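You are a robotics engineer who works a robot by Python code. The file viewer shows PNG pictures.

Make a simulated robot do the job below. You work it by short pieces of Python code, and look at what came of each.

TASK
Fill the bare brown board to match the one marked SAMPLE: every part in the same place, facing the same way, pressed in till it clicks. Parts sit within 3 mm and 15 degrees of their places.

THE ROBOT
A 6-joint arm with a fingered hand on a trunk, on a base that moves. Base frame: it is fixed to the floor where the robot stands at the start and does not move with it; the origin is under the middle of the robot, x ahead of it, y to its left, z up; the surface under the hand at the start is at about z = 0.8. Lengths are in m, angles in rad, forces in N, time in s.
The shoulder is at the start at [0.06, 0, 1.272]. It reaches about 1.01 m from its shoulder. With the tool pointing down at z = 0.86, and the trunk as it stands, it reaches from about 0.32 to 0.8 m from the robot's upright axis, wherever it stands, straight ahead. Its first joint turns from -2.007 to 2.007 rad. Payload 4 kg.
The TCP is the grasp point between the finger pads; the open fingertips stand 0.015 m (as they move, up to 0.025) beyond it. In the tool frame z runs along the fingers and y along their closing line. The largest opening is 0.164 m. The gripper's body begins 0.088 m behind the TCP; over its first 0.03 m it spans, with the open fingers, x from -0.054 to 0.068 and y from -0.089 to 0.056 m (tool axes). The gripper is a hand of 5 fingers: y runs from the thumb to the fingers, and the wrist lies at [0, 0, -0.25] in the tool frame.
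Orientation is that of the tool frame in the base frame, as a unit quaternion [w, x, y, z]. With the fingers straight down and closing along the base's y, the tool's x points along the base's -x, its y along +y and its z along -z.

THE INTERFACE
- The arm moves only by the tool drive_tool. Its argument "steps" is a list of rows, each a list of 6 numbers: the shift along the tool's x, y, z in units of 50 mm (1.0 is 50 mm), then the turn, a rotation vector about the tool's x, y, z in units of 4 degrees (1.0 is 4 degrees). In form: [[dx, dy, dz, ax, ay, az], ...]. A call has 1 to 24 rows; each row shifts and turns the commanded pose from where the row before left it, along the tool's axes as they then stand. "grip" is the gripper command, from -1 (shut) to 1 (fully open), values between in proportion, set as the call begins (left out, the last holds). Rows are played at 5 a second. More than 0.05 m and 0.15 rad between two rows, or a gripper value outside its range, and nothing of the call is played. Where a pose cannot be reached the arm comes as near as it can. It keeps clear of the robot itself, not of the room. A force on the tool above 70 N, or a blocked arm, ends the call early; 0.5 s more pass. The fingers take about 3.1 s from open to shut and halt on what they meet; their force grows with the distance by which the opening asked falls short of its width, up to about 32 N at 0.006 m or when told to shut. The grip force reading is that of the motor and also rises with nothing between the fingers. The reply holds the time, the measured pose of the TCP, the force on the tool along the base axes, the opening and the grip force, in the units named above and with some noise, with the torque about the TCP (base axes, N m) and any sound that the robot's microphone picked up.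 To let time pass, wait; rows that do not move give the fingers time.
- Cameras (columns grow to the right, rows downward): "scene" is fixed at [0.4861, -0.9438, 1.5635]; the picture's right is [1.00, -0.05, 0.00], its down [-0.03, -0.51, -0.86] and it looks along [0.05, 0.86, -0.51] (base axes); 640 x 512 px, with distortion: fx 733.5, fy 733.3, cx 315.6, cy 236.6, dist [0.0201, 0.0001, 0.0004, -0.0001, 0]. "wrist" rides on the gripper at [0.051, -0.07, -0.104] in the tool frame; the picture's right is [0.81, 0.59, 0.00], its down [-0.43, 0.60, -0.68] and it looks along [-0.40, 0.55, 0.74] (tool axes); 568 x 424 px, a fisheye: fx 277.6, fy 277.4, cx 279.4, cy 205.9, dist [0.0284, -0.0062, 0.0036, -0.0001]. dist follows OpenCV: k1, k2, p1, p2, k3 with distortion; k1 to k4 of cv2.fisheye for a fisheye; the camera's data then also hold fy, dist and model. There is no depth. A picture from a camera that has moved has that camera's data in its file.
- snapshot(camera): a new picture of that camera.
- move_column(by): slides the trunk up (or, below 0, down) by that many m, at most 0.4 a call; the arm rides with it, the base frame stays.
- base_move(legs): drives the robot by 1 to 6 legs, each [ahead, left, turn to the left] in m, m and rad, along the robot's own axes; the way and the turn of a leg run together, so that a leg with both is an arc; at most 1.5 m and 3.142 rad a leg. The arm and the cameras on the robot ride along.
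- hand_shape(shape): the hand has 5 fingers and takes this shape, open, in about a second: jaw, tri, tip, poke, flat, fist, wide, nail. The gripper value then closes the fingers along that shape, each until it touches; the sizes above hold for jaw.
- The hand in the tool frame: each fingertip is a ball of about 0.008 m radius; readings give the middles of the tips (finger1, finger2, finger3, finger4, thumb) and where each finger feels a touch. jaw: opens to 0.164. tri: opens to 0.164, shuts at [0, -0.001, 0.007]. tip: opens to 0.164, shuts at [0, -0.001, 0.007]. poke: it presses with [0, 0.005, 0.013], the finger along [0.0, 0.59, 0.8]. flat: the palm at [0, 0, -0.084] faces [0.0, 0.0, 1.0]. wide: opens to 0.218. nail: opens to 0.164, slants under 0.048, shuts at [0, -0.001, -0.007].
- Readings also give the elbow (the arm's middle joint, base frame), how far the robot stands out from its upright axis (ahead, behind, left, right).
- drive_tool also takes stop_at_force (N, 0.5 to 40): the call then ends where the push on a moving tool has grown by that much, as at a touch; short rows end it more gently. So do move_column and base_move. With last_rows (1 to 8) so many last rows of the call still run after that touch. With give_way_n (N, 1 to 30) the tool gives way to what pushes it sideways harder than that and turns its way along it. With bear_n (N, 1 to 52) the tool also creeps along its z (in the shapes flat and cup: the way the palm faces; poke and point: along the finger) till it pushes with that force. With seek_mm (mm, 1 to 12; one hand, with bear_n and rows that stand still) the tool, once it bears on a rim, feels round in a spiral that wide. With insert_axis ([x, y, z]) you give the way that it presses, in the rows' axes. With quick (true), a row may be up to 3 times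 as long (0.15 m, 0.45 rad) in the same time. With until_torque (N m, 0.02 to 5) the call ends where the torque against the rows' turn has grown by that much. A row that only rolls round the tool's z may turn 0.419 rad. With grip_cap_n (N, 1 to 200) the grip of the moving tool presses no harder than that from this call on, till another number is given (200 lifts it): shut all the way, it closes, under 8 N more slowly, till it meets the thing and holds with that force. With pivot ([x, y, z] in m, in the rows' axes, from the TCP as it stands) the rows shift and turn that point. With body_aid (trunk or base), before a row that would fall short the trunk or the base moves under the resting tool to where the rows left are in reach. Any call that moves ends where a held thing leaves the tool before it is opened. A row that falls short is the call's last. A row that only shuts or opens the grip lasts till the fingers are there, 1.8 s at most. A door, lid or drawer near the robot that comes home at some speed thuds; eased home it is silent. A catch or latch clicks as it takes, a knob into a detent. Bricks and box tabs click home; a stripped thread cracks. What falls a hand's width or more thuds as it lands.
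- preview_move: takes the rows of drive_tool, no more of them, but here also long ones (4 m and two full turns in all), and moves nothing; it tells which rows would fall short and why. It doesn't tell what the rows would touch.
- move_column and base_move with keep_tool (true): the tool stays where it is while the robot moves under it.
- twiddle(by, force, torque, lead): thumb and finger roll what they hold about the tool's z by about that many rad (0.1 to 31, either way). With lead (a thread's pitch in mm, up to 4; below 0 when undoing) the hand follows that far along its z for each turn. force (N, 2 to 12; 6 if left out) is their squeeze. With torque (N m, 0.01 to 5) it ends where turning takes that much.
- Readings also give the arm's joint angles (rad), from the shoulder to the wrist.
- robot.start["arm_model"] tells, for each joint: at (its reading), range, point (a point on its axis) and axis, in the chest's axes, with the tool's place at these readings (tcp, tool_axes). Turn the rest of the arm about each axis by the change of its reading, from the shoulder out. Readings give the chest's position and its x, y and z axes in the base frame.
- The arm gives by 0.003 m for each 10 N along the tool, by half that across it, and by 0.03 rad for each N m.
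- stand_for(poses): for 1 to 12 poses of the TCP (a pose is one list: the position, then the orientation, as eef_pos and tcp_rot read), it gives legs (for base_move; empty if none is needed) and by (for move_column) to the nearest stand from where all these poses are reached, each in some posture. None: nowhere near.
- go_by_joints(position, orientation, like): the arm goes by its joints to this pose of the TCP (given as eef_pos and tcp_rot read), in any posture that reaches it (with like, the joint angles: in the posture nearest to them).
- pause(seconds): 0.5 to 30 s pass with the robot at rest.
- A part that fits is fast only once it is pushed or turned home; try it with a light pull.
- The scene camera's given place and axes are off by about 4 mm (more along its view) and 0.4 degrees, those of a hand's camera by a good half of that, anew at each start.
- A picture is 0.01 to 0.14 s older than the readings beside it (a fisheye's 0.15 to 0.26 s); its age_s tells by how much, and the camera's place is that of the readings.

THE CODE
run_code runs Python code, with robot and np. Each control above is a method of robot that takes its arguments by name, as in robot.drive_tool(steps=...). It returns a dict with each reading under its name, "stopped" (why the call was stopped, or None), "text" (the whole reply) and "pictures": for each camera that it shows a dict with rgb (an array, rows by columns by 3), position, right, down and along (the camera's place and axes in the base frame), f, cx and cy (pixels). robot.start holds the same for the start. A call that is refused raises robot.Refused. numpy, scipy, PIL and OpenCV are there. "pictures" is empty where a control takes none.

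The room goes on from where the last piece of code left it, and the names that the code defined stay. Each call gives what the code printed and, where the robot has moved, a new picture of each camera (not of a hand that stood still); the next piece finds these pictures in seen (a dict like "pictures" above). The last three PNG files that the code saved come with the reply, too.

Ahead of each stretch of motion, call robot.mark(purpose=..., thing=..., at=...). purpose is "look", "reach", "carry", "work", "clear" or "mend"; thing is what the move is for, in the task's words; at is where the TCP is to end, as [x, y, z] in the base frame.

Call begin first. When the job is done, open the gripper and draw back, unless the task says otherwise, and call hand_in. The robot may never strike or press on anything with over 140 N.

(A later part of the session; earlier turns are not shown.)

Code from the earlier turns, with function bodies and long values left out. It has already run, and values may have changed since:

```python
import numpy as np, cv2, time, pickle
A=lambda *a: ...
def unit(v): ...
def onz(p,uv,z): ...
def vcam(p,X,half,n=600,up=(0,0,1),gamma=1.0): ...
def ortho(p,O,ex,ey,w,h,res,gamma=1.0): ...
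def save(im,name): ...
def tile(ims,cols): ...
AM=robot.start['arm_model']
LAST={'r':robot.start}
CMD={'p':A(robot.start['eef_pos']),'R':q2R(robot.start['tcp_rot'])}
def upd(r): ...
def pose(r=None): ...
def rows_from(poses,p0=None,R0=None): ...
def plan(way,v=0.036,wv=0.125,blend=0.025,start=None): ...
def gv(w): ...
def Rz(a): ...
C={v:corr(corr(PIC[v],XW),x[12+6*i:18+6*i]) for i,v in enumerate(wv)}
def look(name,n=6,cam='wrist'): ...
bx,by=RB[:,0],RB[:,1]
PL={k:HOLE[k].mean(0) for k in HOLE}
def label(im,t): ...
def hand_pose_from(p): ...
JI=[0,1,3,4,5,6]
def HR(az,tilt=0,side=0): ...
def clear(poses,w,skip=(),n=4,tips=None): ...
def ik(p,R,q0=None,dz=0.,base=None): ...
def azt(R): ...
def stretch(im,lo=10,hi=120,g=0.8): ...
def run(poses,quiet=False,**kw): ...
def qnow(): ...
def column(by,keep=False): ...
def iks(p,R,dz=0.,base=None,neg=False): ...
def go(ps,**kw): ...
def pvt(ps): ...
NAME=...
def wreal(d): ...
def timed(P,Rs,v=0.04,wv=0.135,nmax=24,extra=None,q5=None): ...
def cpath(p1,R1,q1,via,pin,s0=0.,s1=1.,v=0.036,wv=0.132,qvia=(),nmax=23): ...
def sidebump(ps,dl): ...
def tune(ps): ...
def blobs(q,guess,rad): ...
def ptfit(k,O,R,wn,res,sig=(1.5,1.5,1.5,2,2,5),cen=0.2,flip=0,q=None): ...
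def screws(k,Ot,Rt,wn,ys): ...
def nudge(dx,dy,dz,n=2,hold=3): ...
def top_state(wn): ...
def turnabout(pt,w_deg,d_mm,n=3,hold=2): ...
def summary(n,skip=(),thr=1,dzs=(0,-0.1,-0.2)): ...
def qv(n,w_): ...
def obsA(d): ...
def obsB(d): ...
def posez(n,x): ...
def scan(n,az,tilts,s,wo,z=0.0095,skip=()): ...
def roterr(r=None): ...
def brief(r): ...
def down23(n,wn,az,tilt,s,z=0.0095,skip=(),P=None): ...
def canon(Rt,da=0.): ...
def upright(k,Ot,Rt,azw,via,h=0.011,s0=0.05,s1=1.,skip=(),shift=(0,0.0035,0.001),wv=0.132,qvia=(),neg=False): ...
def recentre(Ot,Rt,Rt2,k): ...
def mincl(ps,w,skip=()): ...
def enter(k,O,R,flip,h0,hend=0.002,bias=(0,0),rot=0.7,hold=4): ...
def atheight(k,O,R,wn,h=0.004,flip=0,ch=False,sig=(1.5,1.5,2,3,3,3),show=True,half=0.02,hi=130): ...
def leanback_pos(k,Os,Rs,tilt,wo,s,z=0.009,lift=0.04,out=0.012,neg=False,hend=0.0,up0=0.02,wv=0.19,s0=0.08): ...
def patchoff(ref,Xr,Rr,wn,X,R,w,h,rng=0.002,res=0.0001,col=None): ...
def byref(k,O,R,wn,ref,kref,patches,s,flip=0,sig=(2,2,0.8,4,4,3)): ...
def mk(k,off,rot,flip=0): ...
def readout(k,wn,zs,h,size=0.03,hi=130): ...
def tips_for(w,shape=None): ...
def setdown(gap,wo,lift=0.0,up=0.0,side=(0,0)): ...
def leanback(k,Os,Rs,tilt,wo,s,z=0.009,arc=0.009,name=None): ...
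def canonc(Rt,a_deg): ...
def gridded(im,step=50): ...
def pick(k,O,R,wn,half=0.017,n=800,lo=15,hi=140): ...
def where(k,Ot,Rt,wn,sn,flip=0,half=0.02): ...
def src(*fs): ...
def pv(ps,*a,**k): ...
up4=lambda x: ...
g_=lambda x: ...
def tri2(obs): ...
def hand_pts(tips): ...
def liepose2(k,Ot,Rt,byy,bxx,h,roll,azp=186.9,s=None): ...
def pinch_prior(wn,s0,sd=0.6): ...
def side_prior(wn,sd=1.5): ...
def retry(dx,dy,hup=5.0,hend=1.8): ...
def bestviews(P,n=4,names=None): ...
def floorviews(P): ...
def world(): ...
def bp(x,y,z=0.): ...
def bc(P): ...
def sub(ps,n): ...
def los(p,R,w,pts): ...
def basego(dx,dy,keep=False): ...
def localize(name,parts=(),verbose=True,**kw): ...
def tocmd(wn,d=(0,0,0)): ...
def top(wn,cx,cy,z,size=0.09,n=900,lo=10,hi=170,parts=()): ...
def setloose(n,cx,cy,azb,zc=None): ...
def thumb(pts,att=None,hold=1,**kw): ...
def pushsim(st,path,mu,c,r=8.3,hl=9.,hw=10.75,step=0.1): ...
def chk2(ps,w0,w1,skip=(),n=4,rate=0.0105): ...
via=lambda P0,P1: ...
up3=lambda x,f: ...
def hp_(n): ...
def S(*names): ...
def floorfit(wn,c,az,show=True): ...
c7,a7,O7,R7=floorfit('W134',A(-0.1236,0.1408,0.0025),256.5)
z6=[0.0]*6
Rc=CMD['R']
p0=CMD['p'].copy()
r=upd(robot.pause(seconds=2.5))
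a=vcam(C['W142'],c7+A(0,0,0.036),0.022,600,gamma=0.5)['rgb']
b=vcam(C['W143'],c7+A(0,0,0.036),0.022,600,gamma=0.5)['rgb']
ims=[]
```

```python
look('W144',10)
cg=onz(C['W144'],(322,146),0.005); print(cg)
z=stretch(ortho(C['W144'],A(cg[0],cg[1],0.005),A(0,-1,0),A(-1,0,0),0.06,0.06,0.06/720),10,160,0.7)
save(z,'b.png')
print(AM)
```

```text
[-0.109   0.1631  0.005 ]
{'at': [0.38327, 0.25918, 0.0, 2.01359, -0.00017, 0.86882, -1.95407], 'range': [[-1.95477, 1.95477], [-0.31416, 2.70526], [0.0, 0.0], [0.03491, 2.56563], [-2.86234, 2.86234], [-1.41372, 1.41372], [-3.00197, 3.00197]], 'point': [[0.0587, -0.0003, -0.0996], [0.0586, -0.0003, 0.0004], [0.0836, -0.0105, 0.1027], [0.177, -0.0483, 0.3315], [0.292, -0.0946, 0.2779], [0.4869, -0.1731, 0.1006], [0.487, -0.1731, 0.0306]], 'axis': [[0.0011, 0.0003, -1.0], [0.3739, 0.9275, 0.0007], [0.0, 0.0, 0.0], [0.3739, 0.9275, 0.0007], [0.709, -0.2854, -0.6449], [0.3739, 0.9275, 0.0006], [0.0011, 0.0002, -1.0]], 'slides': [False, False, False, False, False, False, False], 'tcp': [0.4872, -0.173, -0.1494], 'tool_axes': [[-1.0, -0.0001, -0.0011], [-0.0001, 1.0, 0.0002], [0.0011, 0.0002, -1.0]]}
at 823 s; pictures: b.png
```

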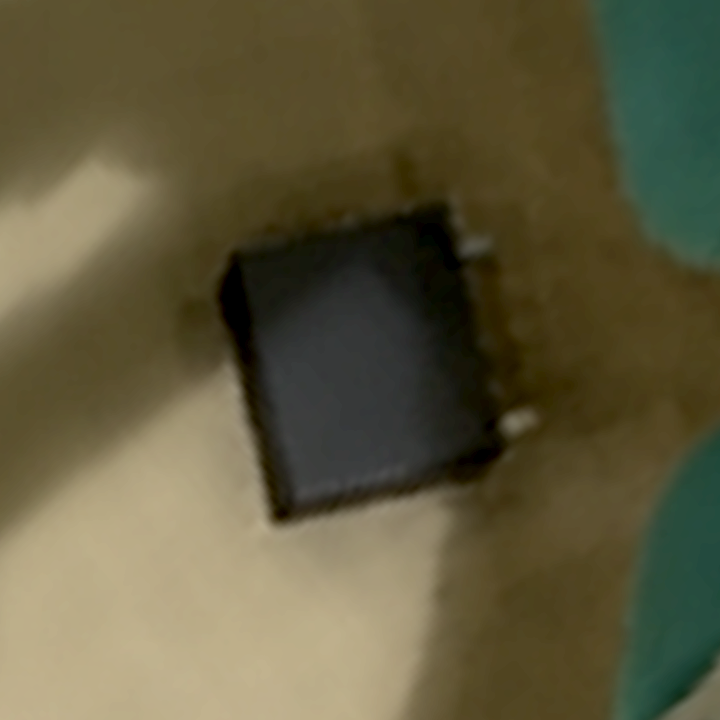

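```python
c7,a7,O7,R7=floorfit('W144',A(-0.1085,0.162,0.0025),102)
NT=A([[0.103,-0.033,-0.002],[0.0107,0.0148,-0.008],[-0.0107,0.0148,-0.008],[-0.103,-0.033,-0.002],[0,-0.0173,-0.008]])
NO=A([[0.113,-0.037,-0.0105],[0.0151,0.02,-0.008],[-0.0151,0.02,-0.008],[-0.113,-0.037,-0.0105],[0,-0.0245,-0.008]])
for kk in ('J20','J16'):
  for az in (97,277):
    R=HR(az,0); p=PL[kk]+A(0,0,0.0155)-bx*0.002+R[:,1]*0.0017
    print(kk,az,p,clear([(p,R),(p+A(0,0,0.02),R)],0.022,n=3,tips=NT,skip=[ 'b'+kk]),clear([(p,R)],0.034,n=2,tips=NO,skip=['b'+kk]))
Rf=HR(a7-90,0); pf=A(c7[0],c7[1],-0.001)
Rj=HR(97,0); pj=PL['J20']+A(0,0,0.0155+0.035)
for bb in ((0,0),(0.03,0.03),(0.03,0.06),(0.06,0.03),(0.06,0.06)):
  for dz in (0.10,0.13,0.16,0.19):
    qa,ma=iks(pf,Rf,dz,base=(bb[0],bb[1],0)); qb,mb=iks(pj,Rj,dz,base=(bb[0],bb[1],0))
    print(bb,dz,None if qa is None else np.round(qa[JI],2),round(ma,2),None if qb is None else np.round(qb[JI],2),round(mb,2))
```

```text
centre [-0.1086  0.1623  0.0027] az 104.6 score 0.51
J20 97 [0.3832 0.1706 0.86  ] [(8.4, 'bC10', 'f4.1', 0), (9.5, 'board', 'f4.0', 0), (50.6, 'bQ4', 'f4.1', 0)] [(15.5, 'board', 'f2.0', 0), (18.2, 'bC10', 'f4.1', 0)]
J20 277 [0.3836 0.1672 0.86  ] [(1.5, 'bQ4', 'f1.0', 0), (9.5, 'board', 'f1.0', 0), (19.4, 'bC10', 'f1.1', 0)] [(-4.9, 'bQ4', 'f1.0', 0), (15.5, 'board', 'f2.0', 0)]
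J16 97 [0.3618 0.3465 0.86  ] [(2.6, 'bC2', 'f4.0', 0), (9.5, 'board', 'f4.0', 0), (16.1, 'bC1', 'f4.0', 0)] [(-7.6, 'bC2', 'f4.0', 0), (15.2, 'bC1', 'f4.0', 0)]
J16 277 [0.3622 0.3431 0.86  ] [(9.9, 'board', 'f1.0', 0), (14.6, 'bC11', 'f2.0', 0), (17.2, 'bC1', 'f1.0', 0)] [(12.4, 'bC11', 'f2.0', 0), (15.5, 'board', 'f2.0', 0)]
(0, 0) 0.1 [-1.7   2.08  0.6   0.    0.46  1.45] 0.25 [-0.86  0.76  0.62  0.    1.76 -0.83] -0.34
(0, 0) 0.13 None -9 [-0.86  0.72  0.77  0.    1.65 -0.83] -0.24
(0, 0) 0.16 None -9 [-0.86  0.7   0.88  0.    1.57 -0.83] -0.15
(0, 0) 0.19 None -9 [-0.86  0.69  0.96  0.    1.49 -0.83] -0.08
(0.03, 0.03) 0.1 [-1.77  2.01  0.78  0.    0.35  1.52] 0.18 [-0.87  0.55  0.96  0.    1.63 -0.82] -0.21
(0.03, 0.03) 0.13 [-1.77  2.19  0.5   0.    0.45  1.52] 0.18 [-0.87  0.53  1.06  0.    1.55 -0.82] -0.13
(0.03, 0.03) 0.16 None -9 [-0.87  0.53  1.14  0.    1.47 -0.82] -0.06
(0.03, 0.03) 0.19 None -9 [-0.87  0.53  1.21  0.    1.4  -0.82] 0.01
(0.03, 0.06) 0.1 [-1.79  1.96  0.94  0.    0.24  1.53] 0.17 [-0.84  0.46  1.09  0.    1.58 -0.86] -0.17
(0.03, 0.06) 0.13 [-1.79  2.09  0.73  0.    0.31  1.53] 0.17 [-0.84  0.45  1.18  0.    1.51 -0.86] -0.09
(0.03, 0.06) 0.16 [-1.79  2.32  0.36  0.    0.46  1.53] 0.17 [-0.84  0.45  1.25  0.    1.43 -0.86] -0.02
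(0.03, 0.06) 0.19 None -9 [-0.84  0.46  1.32  0.    1.36 -0.86] 0.05
(0.06, 0.03) 0.1 [-1.84  2.03  0.74  0.    0.37  1.58] 0.12 [-0.91  0.48  1.07  0.    1.59 -0.78] -0.18
(0.06, 0.03) 0.13 [-1.84  2.23  0.4   0.    0.5   1.58] 0.12 [-0.91  0.47  1.16  0.    1.51 -0.79] -0.1
(0.06, 0.03) 0.16 None -9 [-0.91  0.47  1.23  0.    1.44 -0.79] -0.03
(0.06, 0.03) 0.19 None -9 [-0.91  0.47  1.3   0.    1.37 -0.79] 0.05
(0.06, 0.06) 0.1 [-1.85  1.97  0.9   0.    0.27  1.59] 0.1 [-0.88  0.39  1.19  0.    1.55 -0.82] -0.14
(0.06, 0.06) 0.13 [-1.85  2.11  0.69  0.    0.34  1.6 ] 0.1 [-0.88  0.39  1.27  0.    1.48 -0.82] -0.06
(0.06, 0.06) 0.16 None -9 [-0.88  0.39  1.34  0.    1.41 -0.82] 0.01
(0.06, 0.06) 0.19 None -9 [-0.88  0.4   1.4   0.    1.34 -0.82] 0.08
at 823 s; pictures: a.png
```

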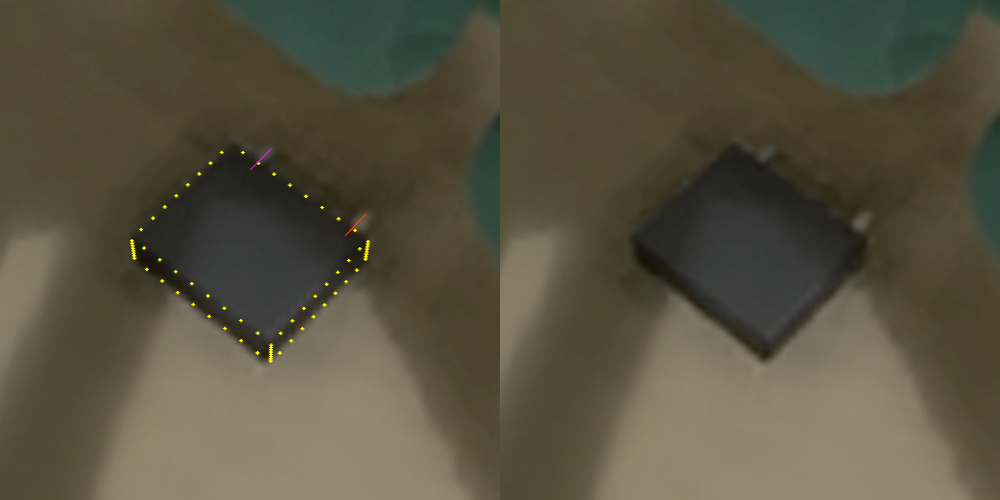

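```python
r=LAST['r']; b0=A(r['robot x, y, heading'][:2]); print(b0,r['chest position'])
import copy
def ikb(p,R,bxy,hd,dz):
    r0=LAST['r']; r=dict(r0); cp=A(r0['chest position']); off=cp[:2]-b0
    Rh=Rz(hd); r['chest position']=list(A(bxy[0],bxy[1],cp[2]+dz)+Rh@A(off[0],off[1],0)); r['chest axes']=(A(r0['chest axes'])@Rh.T).tolist()
    LAST['r']=r
    try:
        W_=p-R[:,2]*0.25; sh=A(r['chest position'])+Rh@A(0.06,0,0); aa=np.degrees(np.arctan2(W_[1]-sh[1],W_[0]-sh[0]))
        q,e,m=ik(p,R,A(-np.radians(aa-hd),1,0,1.4,0,0.7,(np.radians(aa-azt(R)[0])+np.pi)%(2*np.pi)-np.pi))
    finally: LAST['r']=r0
    return (q if e<1e-3 else None),m
f4=pf+Rf@A(-0.113,-0.037,0)
for bxy in ((0.03,-0.28),(0.06,-0.27),(0.07,-0.265)):
  for hd in (30,50,70):
    for dz in (0.13,0.15,0.17):
        qa,ma=ikb(pf,Rf,bxy,hd,dz); qb,mb=ikb(pj,Rj,bxy,hd,dz)
        if qa is not None and qb is not None and mb>0: print(bxy,hd,dz,'leg %.3f f4 %.3f'%(np.linalg.norm(A(bxy)-A(0.42,-0.16)),np.linalg.norm(A(bxy)-f4[:2])),np.round(qa[JI],2),np.round(qb[JI],2),round(mb,2))
im=stretch(ortho(C['W132'],A(0.1,-0.2,0),A(0,-1,0),A(-1,0,0),1.4,1.4,0.0016),10,220,0.8).copy()
for x in np.arange(-0.5,0.81,0.1):
    for y in np.arange(-0.8,0.51,0.1): cv2.circle(im,(int(437-(y+0.2)/0.0016),int(437-(x-0.1)/0.0016)),2,(255,0,255),-1)
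cv2.circle(im,(int(437-(-0.27+0.2)/0.0016),int(437-(0.06-0.1)/0.0016)),int(0.308/0.0016),(255,255,0),1)
save(im,'a.png')
```

```text
[-0.1023 -0.3349] [-0.1014, -0.334, 0.7017]
(0.03, -0.28) 30 0.15 leg 0.408 f4 0.355 [-1.48  2.25  0.46  0.    0.43  1.75] [-0.42  0.22  1.56  0.    1.37 -0.75] 0.05
(0.03, -0.28) 50 0.13 leg 0.408 f4 0.355 [-1.12  2.07  0.81  0.01  0.26  1.73] [-0.03  0.2   1.53  0.    1.41 -0.79] 0.0
(0.03, -0.28) 50 0.15 leg 0.408 f4 0.355 [-1.12  2.17  0.64  0.01  0.32  1.73] [-0.03  0.21  1.57  0.    1.36 -0.79] 0.05
(0.03, -0.28) 50 0.17 leg 0.408 f4 0.355 [-1.12  2.35  0.34  0.01  0.45  1.73] [-0.03  0.21  1.61  0.    1.32 -0.79] 0.1
(0.03, -0.28) 70 0.15 leg 0.408 f4 0.355 [-0.74  2.14  0.75  0.01  0.26  1.7 ] [ 0.36  0.22  1.56  0.    1.37 -0.83] 0.05
(0.03, -0.28) 70 0.17 leg 0.408 f4 0.355 [-0.74  2.26  0.55  0.01  0.33  1.7 ] [ 0.36  0.22  1.6   0.    1.32 -0.83] 0.09
(0.06, -0.27) 30 0.13 leg 0.376 f4 0.360 [-1.55  2.12  0.66  0.01  0.36  1.81] [-0.45  0.14  1.61  0.    1.4  -0.72] 0.02
(0.06, -0.27) 30 0.15 leg 0.376 f4 0.360 [-1.55  2.28  0.4   0.    0.46  1.82] [-0.45  0.14  1.65  0.    1.35 -0.72] 0.06
(0.06, -0.27) 50 0.13 leg 0.376 f4 0.360 [-1.19  2.08  0.79  0.01  0.28  1.8 ] [-0.06  0.13  1.62  0.    1.39 -0.76] 0.02
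(0.06, -0.27) 50 0.15 leg 0.376 f4 0.360 [-1.19  2.18  0.61  0.01  0.34  1.8 ] [-0.06  0.13  1.67  0.    1.35 -0.76] 0.07
(0.06, -0.27) 70 0.13 leg 0.376 f4 0.360 [-0.82  2.05  0.87  0.02  0.22  1.77] [ 0.33  0.13  1.61  0.    1.4  -0.8 ] 0.02
(0.06, -0.27) 70 0.15 leg 0.376 f4 0.360 [-0.82  2.14  0.73  0.01  0.27  1.77] [ 0.33  0.14  1.66  0.    1.35 -0.8 ] 0.07
(0.06, -0.27) 70 0.17 leg 0.376 f4 0.360 [-0.82  2.27  0.52  0.01  0.35  1.78] [ 0.33  0.15  1.7   0.    1.3  -0.8 ] 0.11
(0.07, -0.265) 30 0.13 leg 0.365 f4 0.360 [-1.57  2.12  0.66  0.01  0.36  1.84] [-0.47  0.11  1.64  0.    1.39 -0.7 ] 0.02
(0.07, -0.265) 30 0.15 leg 0.365 f4 0.360 [-1.57  2.28  0.39  0.    0.47  1.84] [-0.47  0.12  1.68  0.    1.34 -0.7 ] 0.07
(0.07, -0.265) 50 0.13 leg 0.365 f4 0.360 [-1.22  2.08  0.78  0.01  0.28  1.83] [-0.08  0.1   1.66  0.    1.39 -0.75] 0.02
(0.07, -0.265) 50 0.15 leg 0.365 f4 0.360 [-1.22  2.19  0.61  0.01  0.34  1.83] [-0.08  0.1   1.7   0.    1.34 -0.75] 0.07
(0.07, -0.265) 70 0.13 leg 0.365 f4 0.360 [-0.84  2.05  0.87  0.01  0.22  1.8 ] [ 0.32  0.11  1.65  0.    1.39 -0.79] 0.02
(0.07, -0.265) 70 0.15 leg 0.365 f4 0.360 [-0.84  2.14  0.73  0.01  0.27  1.8 ] [ 0.32  0.11  1.69  0.    1.34 -0.79] 0.07
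(0.07, -0.265) 70 0.17 leg 0.365 f4 0.360 [-0.84  2.27  0.52  0.01  0.35  1.8 ] [ 0.32  0.12  1.73  0.    1.29 -0.79] 0.12
at 823 s; pictures: a.png
```

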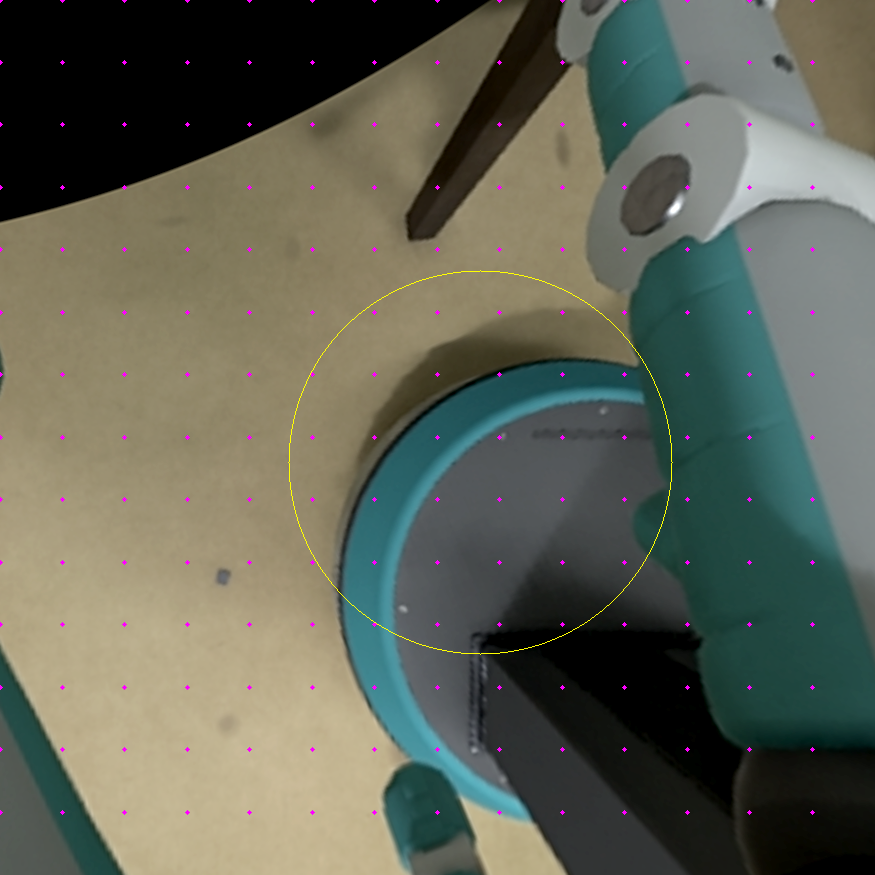

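```python
def baseto(x,y,hd,keep=False):
    r=LAST['r']; b=A(r['robot x, y, heading']); th=np.radians(hd)-b[2]; d=(Rz(-np.degrees(b[2]))@A(x-b[0],y-b[1],0))[:2]
    if abs(th)>1e-3:
        Vm=A([[np.sin(th)/th,-(1-np.cos(th))/th],[(1-np.cos(th))/th,np.sin(th)/th]]); d=np.linalg.solve(Vm,d)
    e0=pose()[0]-CMD['p']; kw=dict(keep_tool=True) if keep else {}
    r=upd(robot.base_move(legs=[[float(d[0]),float(d[1]),float(th)]],**kw)); print(r['stopped'],r['robot x, y, heading'])
    CMD['p']=pose()[0]-e0; CMD['R']=pose()[1]; brief(r); return r
print(ikb(pf,Rf,(0.045,-0.268),45,0.16),ikb(pj,Rj,(0.045,-0.268),45,0.16))
robot.mark(purpose='mend',thing=NAME['D7'],at=list(CMD['p']))
r=baseto(0.045,-0.268,45,keep=True)
if not r['stopped']:
    r=column(0.16,keep=True); print(r['joint angles'],r['fingertips'],r['width'])
look('W145',10); c7,a7,O7,R7=floorfit('W145',c7,a7)
```

```text
(array([-1.2555,  2.2422,  0.    ,  0.5268,  0.0072,  0.3705,  1.7802]), np.float64(0.46306823833290656)) (array([-0.1357,  0.1571,  0.    ,  1.6587,  0.003 ,  1.3273, -0.7726]), np.float64(0.08646322473295132))
stopped in leg 1: the held thing left the tool; the commanded pose is now the measured one [-0.1023, -0.3349, -0.0]
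t 824.6 p [-0.1234  0.1405  0.0335] err [ 0.4 -1.3 -1.7] rot [0. 0. 0.] F [0.1, 0.1, 0.3] w 0.0 gf 2.7 STOP stopped in leg 1: the held thing left the tool; the commanded pose is now the measured one  
centre [-0.1086  0.1624  0.0029] az 104.3 score 0.49
at 825 s; pictures: scene, wrist, a.png
```

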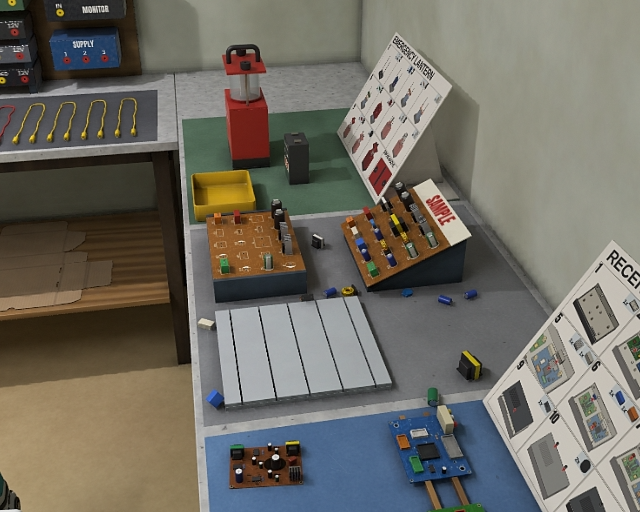

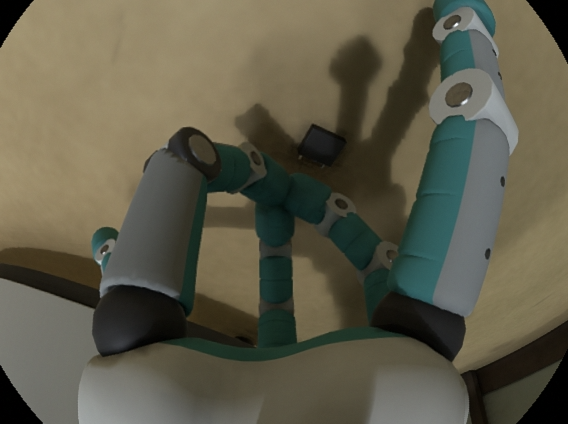

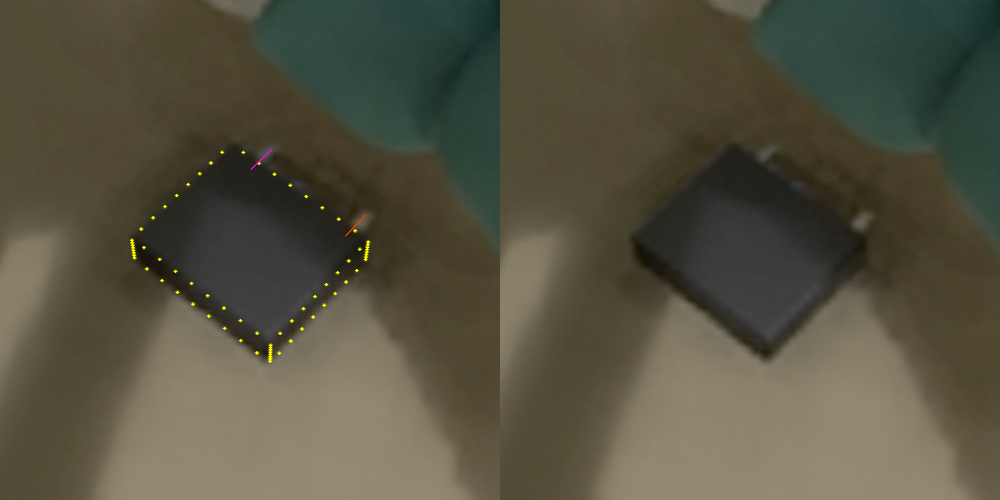

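```python
hp,hR=hand_pose_from(C['W145']); CMD['R']=pose()[1]; CMD['p']=pose()[0].copy()
Rf=HR(a7-90,0); p1=A(c7[0],c7[1],0.03)+Rf[:,1]*0.0017+(CMD['p']-hp)*A(1,1,0)
ps=plan([(p1,Rf)],v=0.01,wv=0.11); print(len(ps))
robot.mark(purpose='mend',thing=NAME['D7'],at=list(p1))
r=run(ps+[ps[-1]],grip=gv(0.034),grip_cap_n=5)
r=baseto(0.045,-0.268,45,keep=True)
if not r['stopped']:
    r=column(0.16,keep=True); print(r['joint angles'],r['fingertips'],r['width'])
look('W146',10); c7,a7,O7,R7=floorfit('W146',c7,a7)
hp,hR=hand_pose_from(C['W146']); print('part in hand',np.round(hR.T@(c7-hp)*1e3,1),azt(hR))
```

```text
7
t 826.4 p [-0.1061  0.161   0.0297] err [ 0.4 -0.5 -0.3] rot [ 0.1 -0.2  0.3] F [0.4, 0.2, 0.3] w 0.0328 gf 0.1   
None [0.0499, -0.2685, 0.782]
t 833.1 p [-0.1077  0.1622  0.0298] err [ 0.4 -0.5 -0.3] rot [0. 0. 0.] F [-0.1, -0.2, 0.1] w 0.0328 gf 0.0   
t 836.0 p [-0.1078  0.1623  0.0294] err [ 0.3 -0.4 -0.7] rot [0.  0.  0.1] F [0.4, -0.2, 0.8] w 0.0328 gf 0.0   
  chest [0.0457, -0.2674, 0.8593]
[-1.253, 2.054, 0.0, 0.827, 0.007, 0.262, 1.777] [[0.1112, -0.0368, -0.0106], [0.014, 0.0201, -0.007], [-0.0139, 0.0204, -0.0075], [-0.1128, -0.0363, -0.0108], [0.0003, -0.0254, -0.0069]] 0.0328
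centre [-0.1076  0.1621  0.0029] az 102.0 score 0.46
part in hand [-0.5 -1.  26.7] (14.647265201683856, 0.08023621907480304)
at 836 s; pictures: scene, wrist, a.png
```

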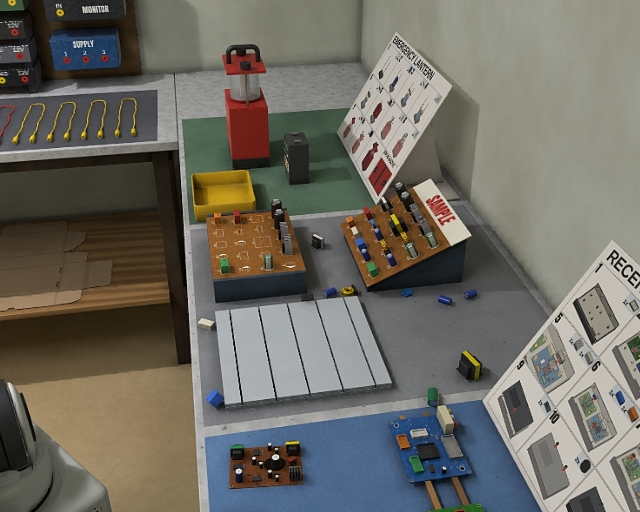

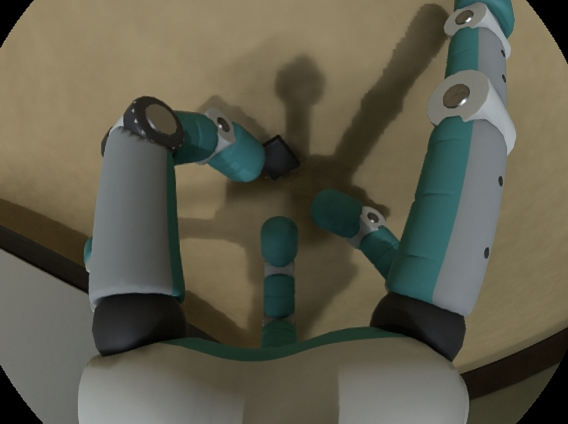

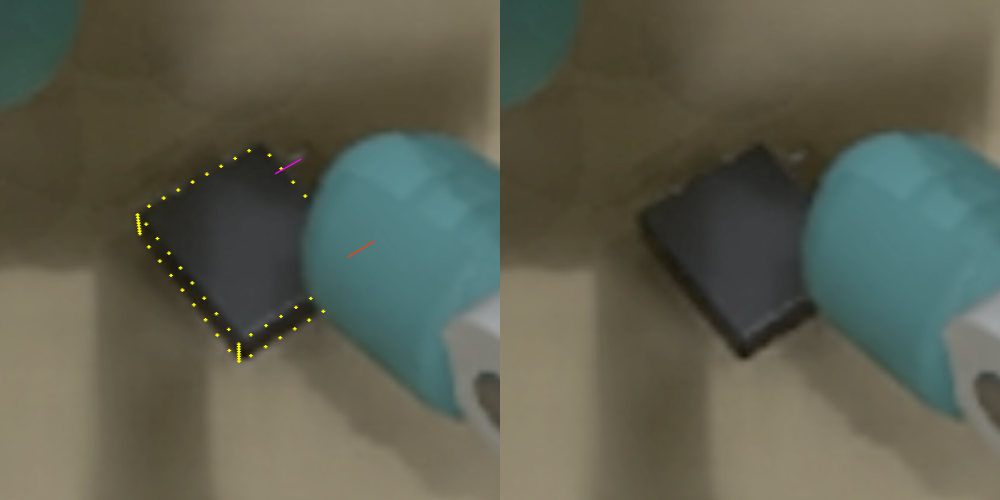

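```python
from scipy.interpolate import PchipInterpolator as PI_
SH=A(LAST['r']['chest position'])+Rz(44.8)@A(0.06,0,0)
def carry(p0,az0,p1,az1,n=22):
    c=lambda p:(np.hypot(*(p-SH)[:2]),np.degrees(np.arctan2(p[1]-SH[1],p[0]-SH[0])))
    (r0,a0),(r1,a1)=c(p0),c(p1)
    s=np.linspace(0,1,400)
    z=PI_([0,0.08,0.45,0.68,0.82,1],[p0[2],p0[2]+0.10,0.58,0.85,p1[2]+0.018,p1[2]])(s); a=PI_([0,0.08,0.45,0.68,0.84,1],[a0,a0,a0-12,a0-30,a1+16,a1])(s); r_=PI_([0,0.1,0.6,1],[r0,r0,0.45,r1])(s)
    P=np.c_[SH[0]+r_*np.cos(np.radians(a)),SH[1]+r_*np.sin(np.radians(a)),z]; L=np.r_[0,np.cumsum(np.linalg.norm(np.diff(P,axis=0),axis=1))]
    v=np.r_[0.007,0.014,0.028,0.048,np.full(n-9,1.),0.05,0.035,0.022,0.012,0.005]; v[4:-5]=(L[-1]-v[:4].sum()-v[-5:].sum())/(n-9); d=np.cumsum(v)
    Pn=np.c_[[np.interp(d,L,P[:,i]) for i in range(3)]].T; u=np.clip((d/L[-1]-0.04)/0.88,0,1); u=u*u*(3-2*u)
    return [(Pn[i],HR(az0+(az1-az0)*u[i],0)) for i in range(n)],v
pJ=PL['J20']+A(0,0,0.0155+0.018)-bx*0.002+HR(97,0)[:,1]*0.0017
ps,v=carry(A(CMD['p'][0],CMD['p'][1],0.0),a7-90,pJ,97); print(np.round(v,3))
print(clear(ps,0.022,n=4,tips=NT)); print(pvt(ps))
q=qnow()
for p,R in ps[::2]+ps[-1:]:
    q=ik(p,R,q)[0]; print(np.round(p,3),np.round(q[JI],2))
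```

```text
[0.007 0.014 0.028 0.048 0.075 0.075 0.075 0.075 0.075 0.075 0.075 0.075 0.075 0.075 0.075 0.075 0.075 0.05  0.035 0.022 0.012 0.005]
[(11.7, 'bC10', 'f4.0', 19), (18.2, 'bJ20', 'th.0', 21), (27.5, 'board', 'f4.0', 21), (50.1, 'bQ4', 'f4.0', 19)]
would fall short: row 1, 2 (row 1: the arm would meet the robot's body; short by 0.02 m and 0.035 rad
[-0.108  0.163  0.007] [-1.25  2.17  0.64  0.    0.33  1.82]
[-0.108  0.163  0.049] [-1.25  1.97  0.95  0.01  0.22  1.82]
[-0.105  0.164  0.171] [-1.25  1.57  1.46  0.01  0.11  1.75]
[-0.087  0.175  0.319] [-1.2   1.16  1.83  0.01  0.15  1.51]
[-0.056  0.19   0.464] [-1.12  0.77  2.04  0.01  0.32  1.16]
[-0.017  0.206  0.607] [-1.02  0.42  2.11  0.    0.61  0.75]
[0.037 0.221 0.745] [-0.9   0.17  2.02  0.    0.94  0.33]
[0.128 0.23  0.86 ] [-0.69  0.07  1.84  0.    1.23 -0.1 ]
[0.269 0.213 0.896] [-0.39  0.1   1.72  0.    1.32 -0.51]
[0.349 0.186 0.888] [-0.22  0.14  1.69  0.    1.31 -0.69]
[0.379 0.173 0.88 ] [-0.15  0.16  1.69  0.    1.3  -0.76]
[0.383 0.171 0.878] [-0.14  0.16  1.69  0.    1.29 -0.77]
at 836 s; pictures: scene, wrist
```

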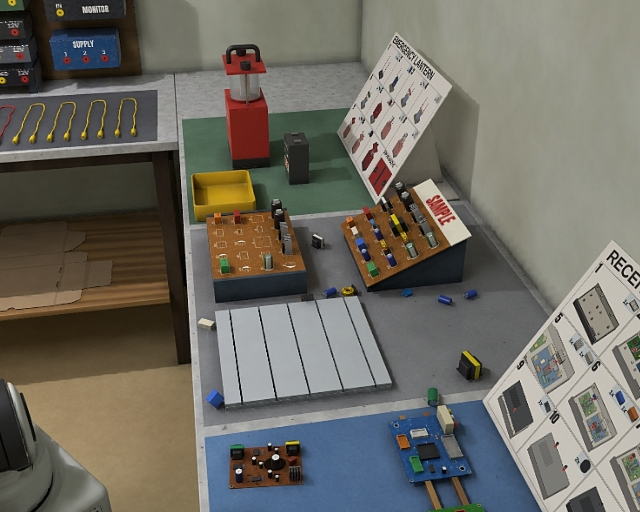

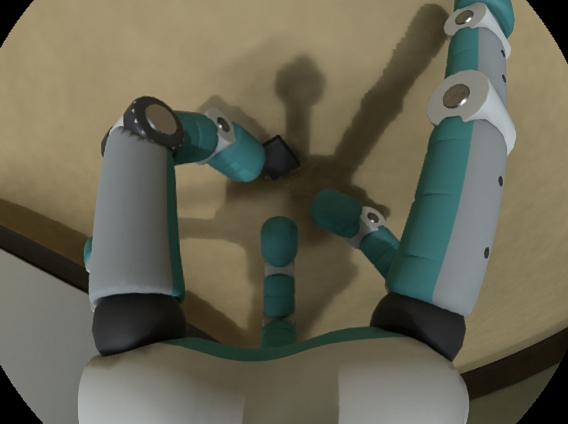

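```python
def full(ps): return robot.preview_move(steps=rows_from(ps))['text'].split('fingertips')[0].strip()[:420]
pc=CMD['p']; er=unit((pc-SH)*A(1,1,0))
for z in (0.025,0.018,0.01,0.0): print(z,full([(A(pc[0],pc[1],z),Rf)]))
print('az',full([(A(pc[0],pc[1],0.0),HR(100,0))]))
for d in (-0.03,-0.015,0.015):
  for z in (0.03,0.015,0.0): p_=A(pc[0],pc[1],z)+er*d; print(d,z,np.round(ik(p_,Rf,qnow())[0][JI],2),pvt([(p_,Rf)]))
```

```text
0.025 every row is in reach
0.018 would fall short: row 1 (row 1: the arm would meet the robot's body; short by 0.01 m and 0.0 rad; the last pose is in reach with the trunk moved by -0.05 m; with body_aid the robot looks for a place from which the rows are in reach)
0.01 would fall short: row 1 (row 1: the arm would meet the robot's body; short by 0.017 m and 0.0 rad; another posture of the arm reaches the last pose; with body_aid the robot looks for a place from which the rows are in reach)
0.0 would fall short: row 1 (row 1: the arm would meet the robot's body; short by 0.027 m and 0.0 rad; another posture of the arm reaches the last pose; with body_aid the robot looks for a place from which the rows are in reach)
az would fall short: row 1 (row 1: the arm would meet the robot's body; short by 0.027 m and 1.344 rad; another posture of the arm reaches the last pose; with body_aid the robot looks for a place from which the rows are in reach)
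-0.03 0.03 [-1.25  2.01  0.96  0.01  0.16  1.78] every row is in reach
-0.03 0.015 [-1.25  2.08  0.87  0.01  0.19  1.78] would fall short: row 1 (row 1: the arm would meet the robot's body; short by 0.011 m and 0.0 rad; the last pose is in reach with the trunk moved by -0.05 m; with body_aid the robot looks for a place 
-0.03 0.0 [-1.25  2.15  0.76  0.01  0.23  1.78] would fall short: row 1 (row 1: the arm would meet the robot's body; short by 0.036 m and 0.0 rad; the last pose is in reach with the trunk moved by -0.05 m; with body_aid the robot looks for a place 
-0.015 0.03 [-1.25  2.03  0.9   0.01  0.21  1.78] every row is in reach
-0.015 0.015 [-1.25  2.1   0.8   0.01  0.24  1.78] would fall short: row 1 (row 1: the arm would meet the robot's body; short by 0.015 m and 0.0 rad; the last pose is in reach with the trunk moved by -0.05 m; with body_aid the robot looks for a place 
-0.015 0.0 [-1.25  2.18  0.67  0.01  0.29  1.78] would fall short: row 1 (row 1: the arm would meet the robot's body; short by 0.031 m and 0.0 rad
0.015 0.03 [-1.25  2.08  0.74  0.    0.31  1.79] would fall short: row 1 (row 1: the arm would meet the robot's body; short by 0.008 m and 0.0 rad; the last pose is in reach with the trunk moved by -0.05 m; with body_aid the robot looks for a place 
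0.015 0.015 [-1.25  2.17  0.61  0.    0.37  1.79] would fall short: row 1 (row 1: the arm would meet the robot's body; short by 0.019 m and 0.0 rad
0.015 0.0 [-1.25  2.3   0.39  0.    0.46  1.79] would fall short: row 1 (row 1: the arm would meet the robot's body; short by 0.032 m and 0.0 rad
at 836 s; pictures: scene, wrist
```

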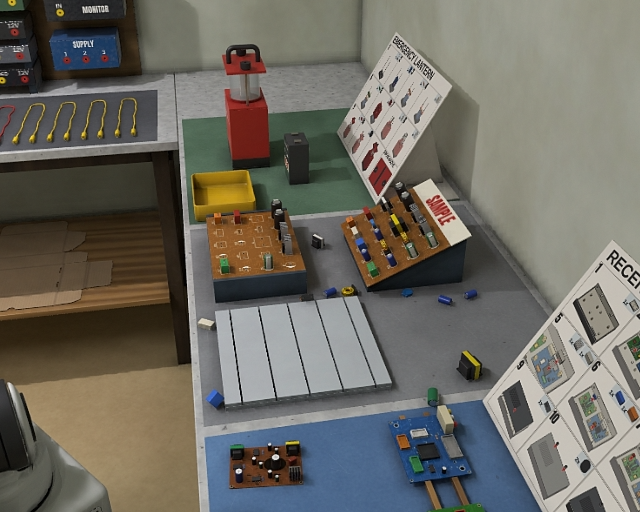

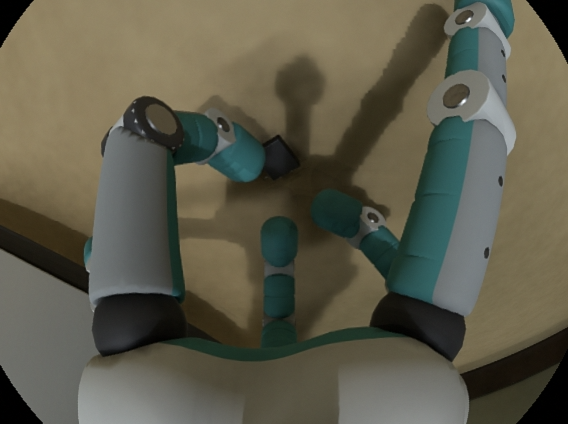

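```python
robot.mark(purpose='mend',thing=NAME['D7'],at=list(CMD['p']))
r=column(-0.032,keep=True); print(r['joint angles'])
look('W147',10); c7,a7,O7,R7=floorfit('W147',c7,a7)
hp,hR=hand_pose_from(C['W147']); print('part in hand',np.round(hR.T@(c7-hp)*1e3,1),azt(hR))
SH=A(LAST['r']['chest position'])+Rz(44.8)@A(0.06,0,0)
ps,v=carry(A(CMD['p'][0],CMD['p'][1],0.0),14.6,pJ,97)
print(pvt([(A(CMD['p'][0],CMD['p'][1],-0.004),CMD['R'])]+ps))
q=qnow(); print([round(float(ik(p,R,q)[0][5]),2) for p,R in ps[-9:]])
```

```text
t 837.1 p [-0.1078  0.1635  0.0295] err [ 0.3  0.8 -0.6] rot [0.  0.  0.1] F [0.1, 0.4, -1.2] w 0.0328 gf 0.1   
  chest [0.045, -0.2669, 0.8308]
[-1.253, 1.93, 0.0, 1.009, 0.009, 0.202, 1.775]
centre [-0.1094  0.1618  0.003 ] az 101.7 score 0.45
part in hand [-0.6 -1.3 26.6] (14.624282392272095, 0.10930343886925624)
every row is in reach
[1.17, 1.3, 1.37, 1.39, 1.39, 1.38, 1.37, 1.36, 1.36]
at 837 s; pictures: scene, wrist, a.png
```

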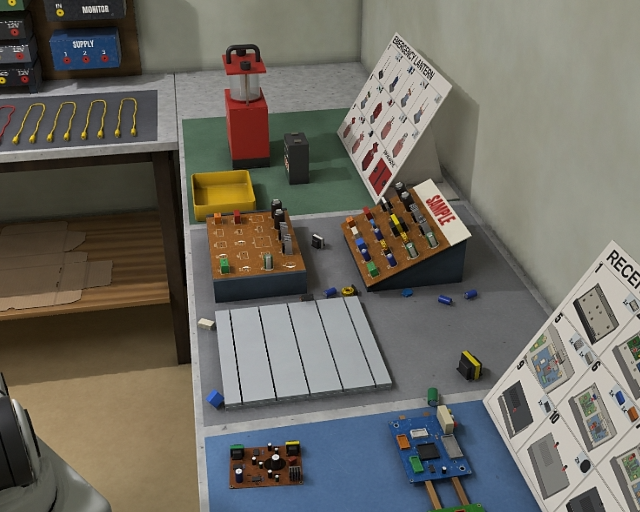

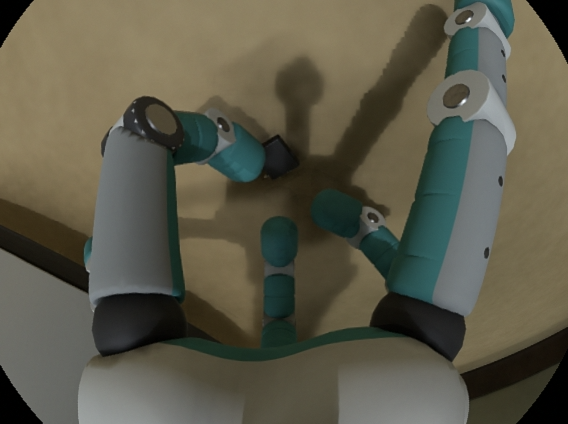

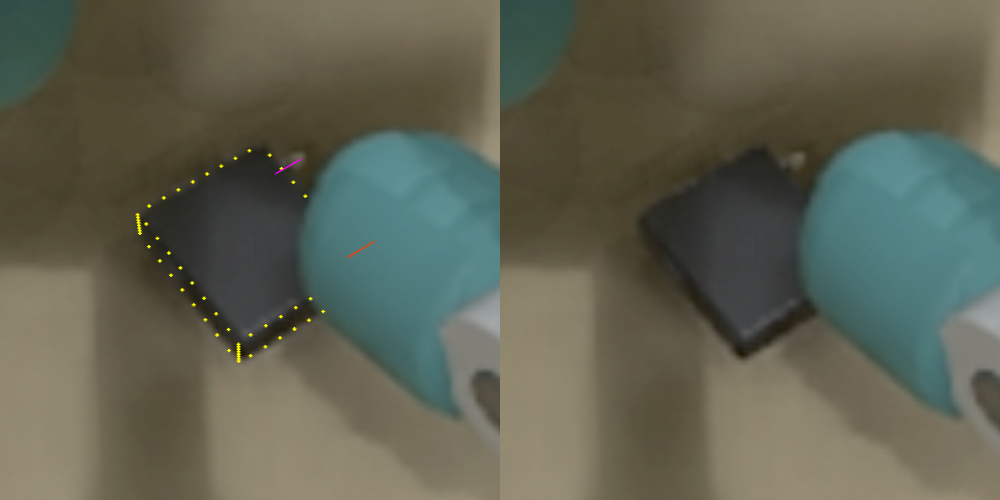

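```python
Rc=HR(13.2,0); p0=CMD['p']+CMD['R'][:,0]*-0.0006+CMD['R'][:,1]*0.0003
robot.mark(purpose='mend',thing=NAME['D7'],at=[float(p0[0]),float(p0[1]),0.0])
r=run([(A(p0[0],p0[1],z),Rc) for z in (0.022,0.012,0.005,0.002,0.0005)])
r=upd(robot.drive_tool(steps=[z6]*4,bear_n=4.5)); CMD['p'],CMD['R']=pose(r); brief(r); print(r['fingertips'],r['moment'])
look('W148',4)
r=upd(robot.drive_tool(steps=[z6]*7,bear_n=4.5,grip=-1,grip_cap_n=5)); CMD['p'],CMD['R']=pose(r); brief(r); print(r['fingertips'],r['moment'])
look('W149',6)
def crop(n):
    im=C[n]['rgb'][140:240,235:335]; im=stretch(cv2.resize(im,None,fx=6.4,fy=6.4,interpolation=cv2.INTER_CUBIC),5,130,0.65).copy()
    for g in range(0,640,64):
        for h in range(0,640,64): cv2.circle(im,(g,h),1,(255,0,255),-1)
    return label(im,n)
save(tile([crop(n) for n in ('W148','W149','W137')],3),'a.png')
```

```text
t 838.4 p [-0.1073  0.1609  0.0007] err [ 0.4 -1.3  0.2] rot [-0.3  0.1  0. ] F [0.1, 1.3, 2.6] w 0.0333 gf 0.0   {2: [14.2, 19.7, -0.1], 3: [-12.6, 19.6, 1.1], 5: [0.3, -24.7, -0.4]}
t 839.7 p [-0.1076  0.161   0.0003] err [0. 0. 0.] rot [0. 0. 0.] F [0.85, -0.12, 3.87] w 0.0344 gf 0.1   {2: [14.5, 18.9, 0.5], 3: [-14.8, 20.3, 0.1], 5: [0.5, -25.4, -0.2]}
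[[0.1112, -0.0368, -0.0106], [0.0141, 0.0196, -0.0078], [-0.0154, 0.0197, -0.0077], [-0.1128, -0.0363, -0.0108], [0.0, -0.0259, -0.0084]] [0.04, -0.04, -0.01]
t 841.3 p [-0.1068  0.1625 -0.001 ] err [0. 0. 0.] rot [0. 0. 0.] F [0.64, 0.11, 4.31] w 0.0227 gf 4.8   {1: [107.2, -35.8, 0.6], 2: [10.6, 8.2, -4.7], 3: [-9.4, 9.2, -6.4], 4: [-106.7, -34.2, -0.6], 5: [0.3, -12.8, -5.9]}
[[0.1074, -0.035, -0.0064], [0.0107, 0.0159, -0.0077], [-0.0119, 0.0145, -0.0073], [-0.1072, -0.0333, -0.0058], [0.0002, -0.0179, -0.0082]] [-0.11, 0.18, 0.03]
at 841 s; pictures: scene, wrist, a.png
```

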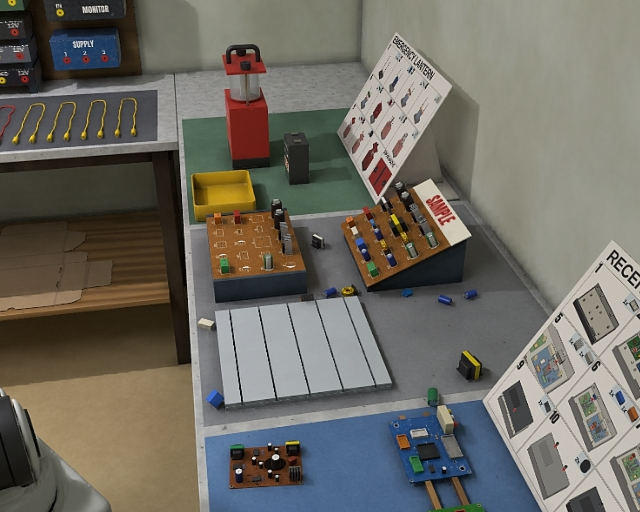

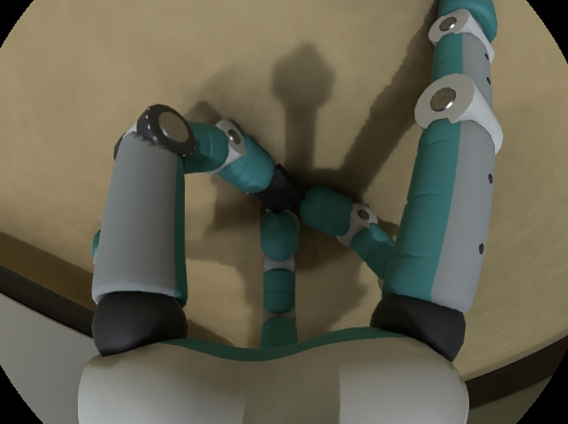

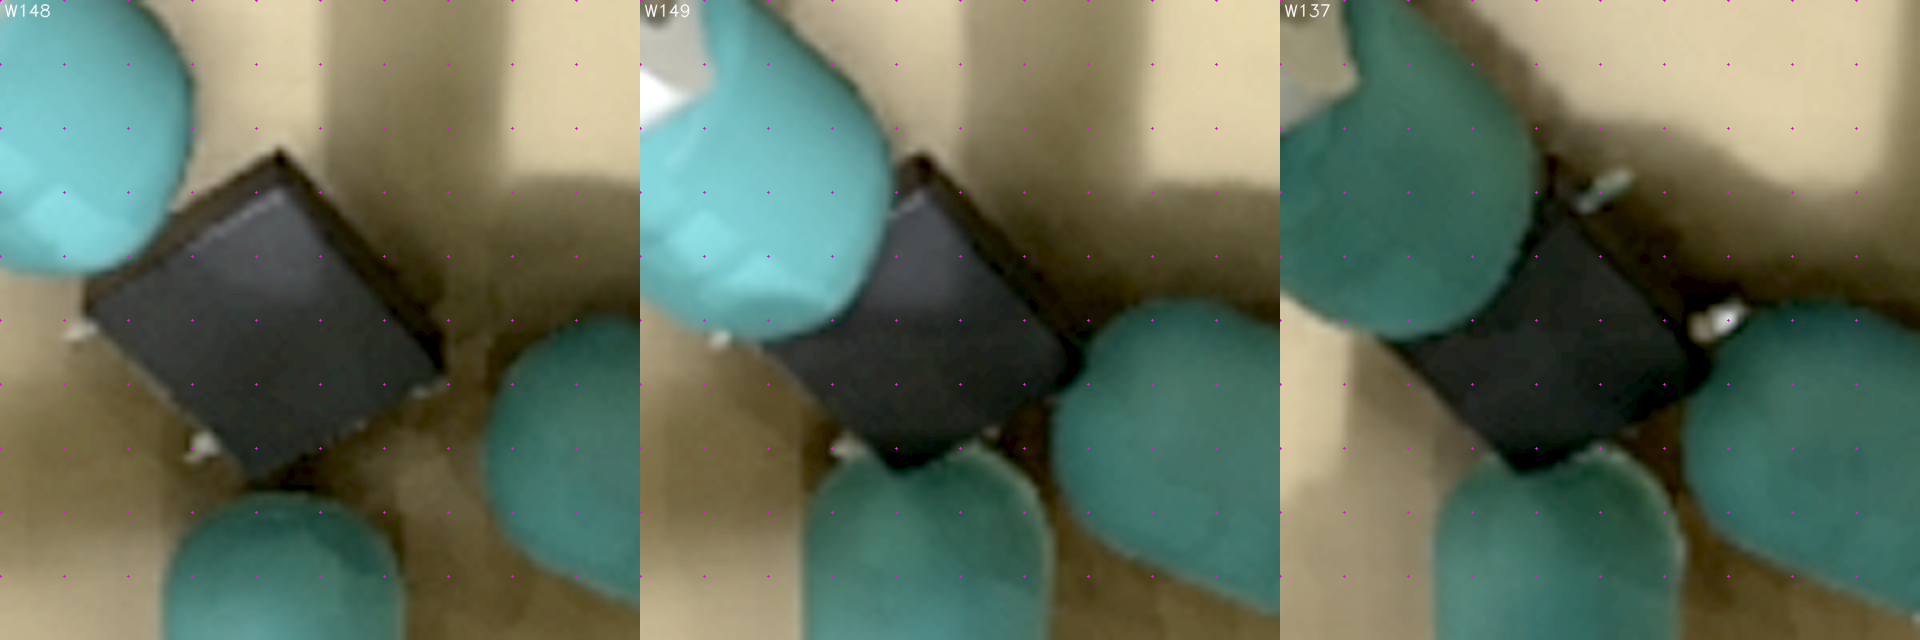

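```python
ps,v=carry(CMD['p'].copy(),azt(CMD['R'])[0],pJ,97)
t=pvt(ps); print(t)
if t.startswith('every'):
    robot.mark(purpose='carry',thing=NAME['D7'],at=list(pJ))
    r=go(ps+[ps[-1]]); print(r['fingertips'])
    look('W150',6); look('S84',4,'scene')
    save(tile([crop('W150'),crop('W149')],2),'a.png')
```

```text
every row is in reach
t 846.8 p [0.3796 0.1683 0.8786] err [-3.6 -2.3  0.6] rot [ 0.  -0.2  0.1] F [-0.1, -0.2, -0.6] w 0.0207 gf 5.2   {2: [11.3, 9.3, -0.8], 3: [-7.6, 8.8, -3.3], 5: [2.6, -12.7, -0.7]}
  q [-0.152, 0.133, 0.0, 1.646, -0.003, 1.36, -0.757]
[[0.0979, -0.0315, 0.0012], [0.0107, 0.0159, -0.0077], [-0.0114, 0.0136, -0.0079], [-0.0925, -0.0292, 0.0029], [0.0002, -0.0179, -0.0082]]
at 847 s; pictures: scene, wrist, a.png
```

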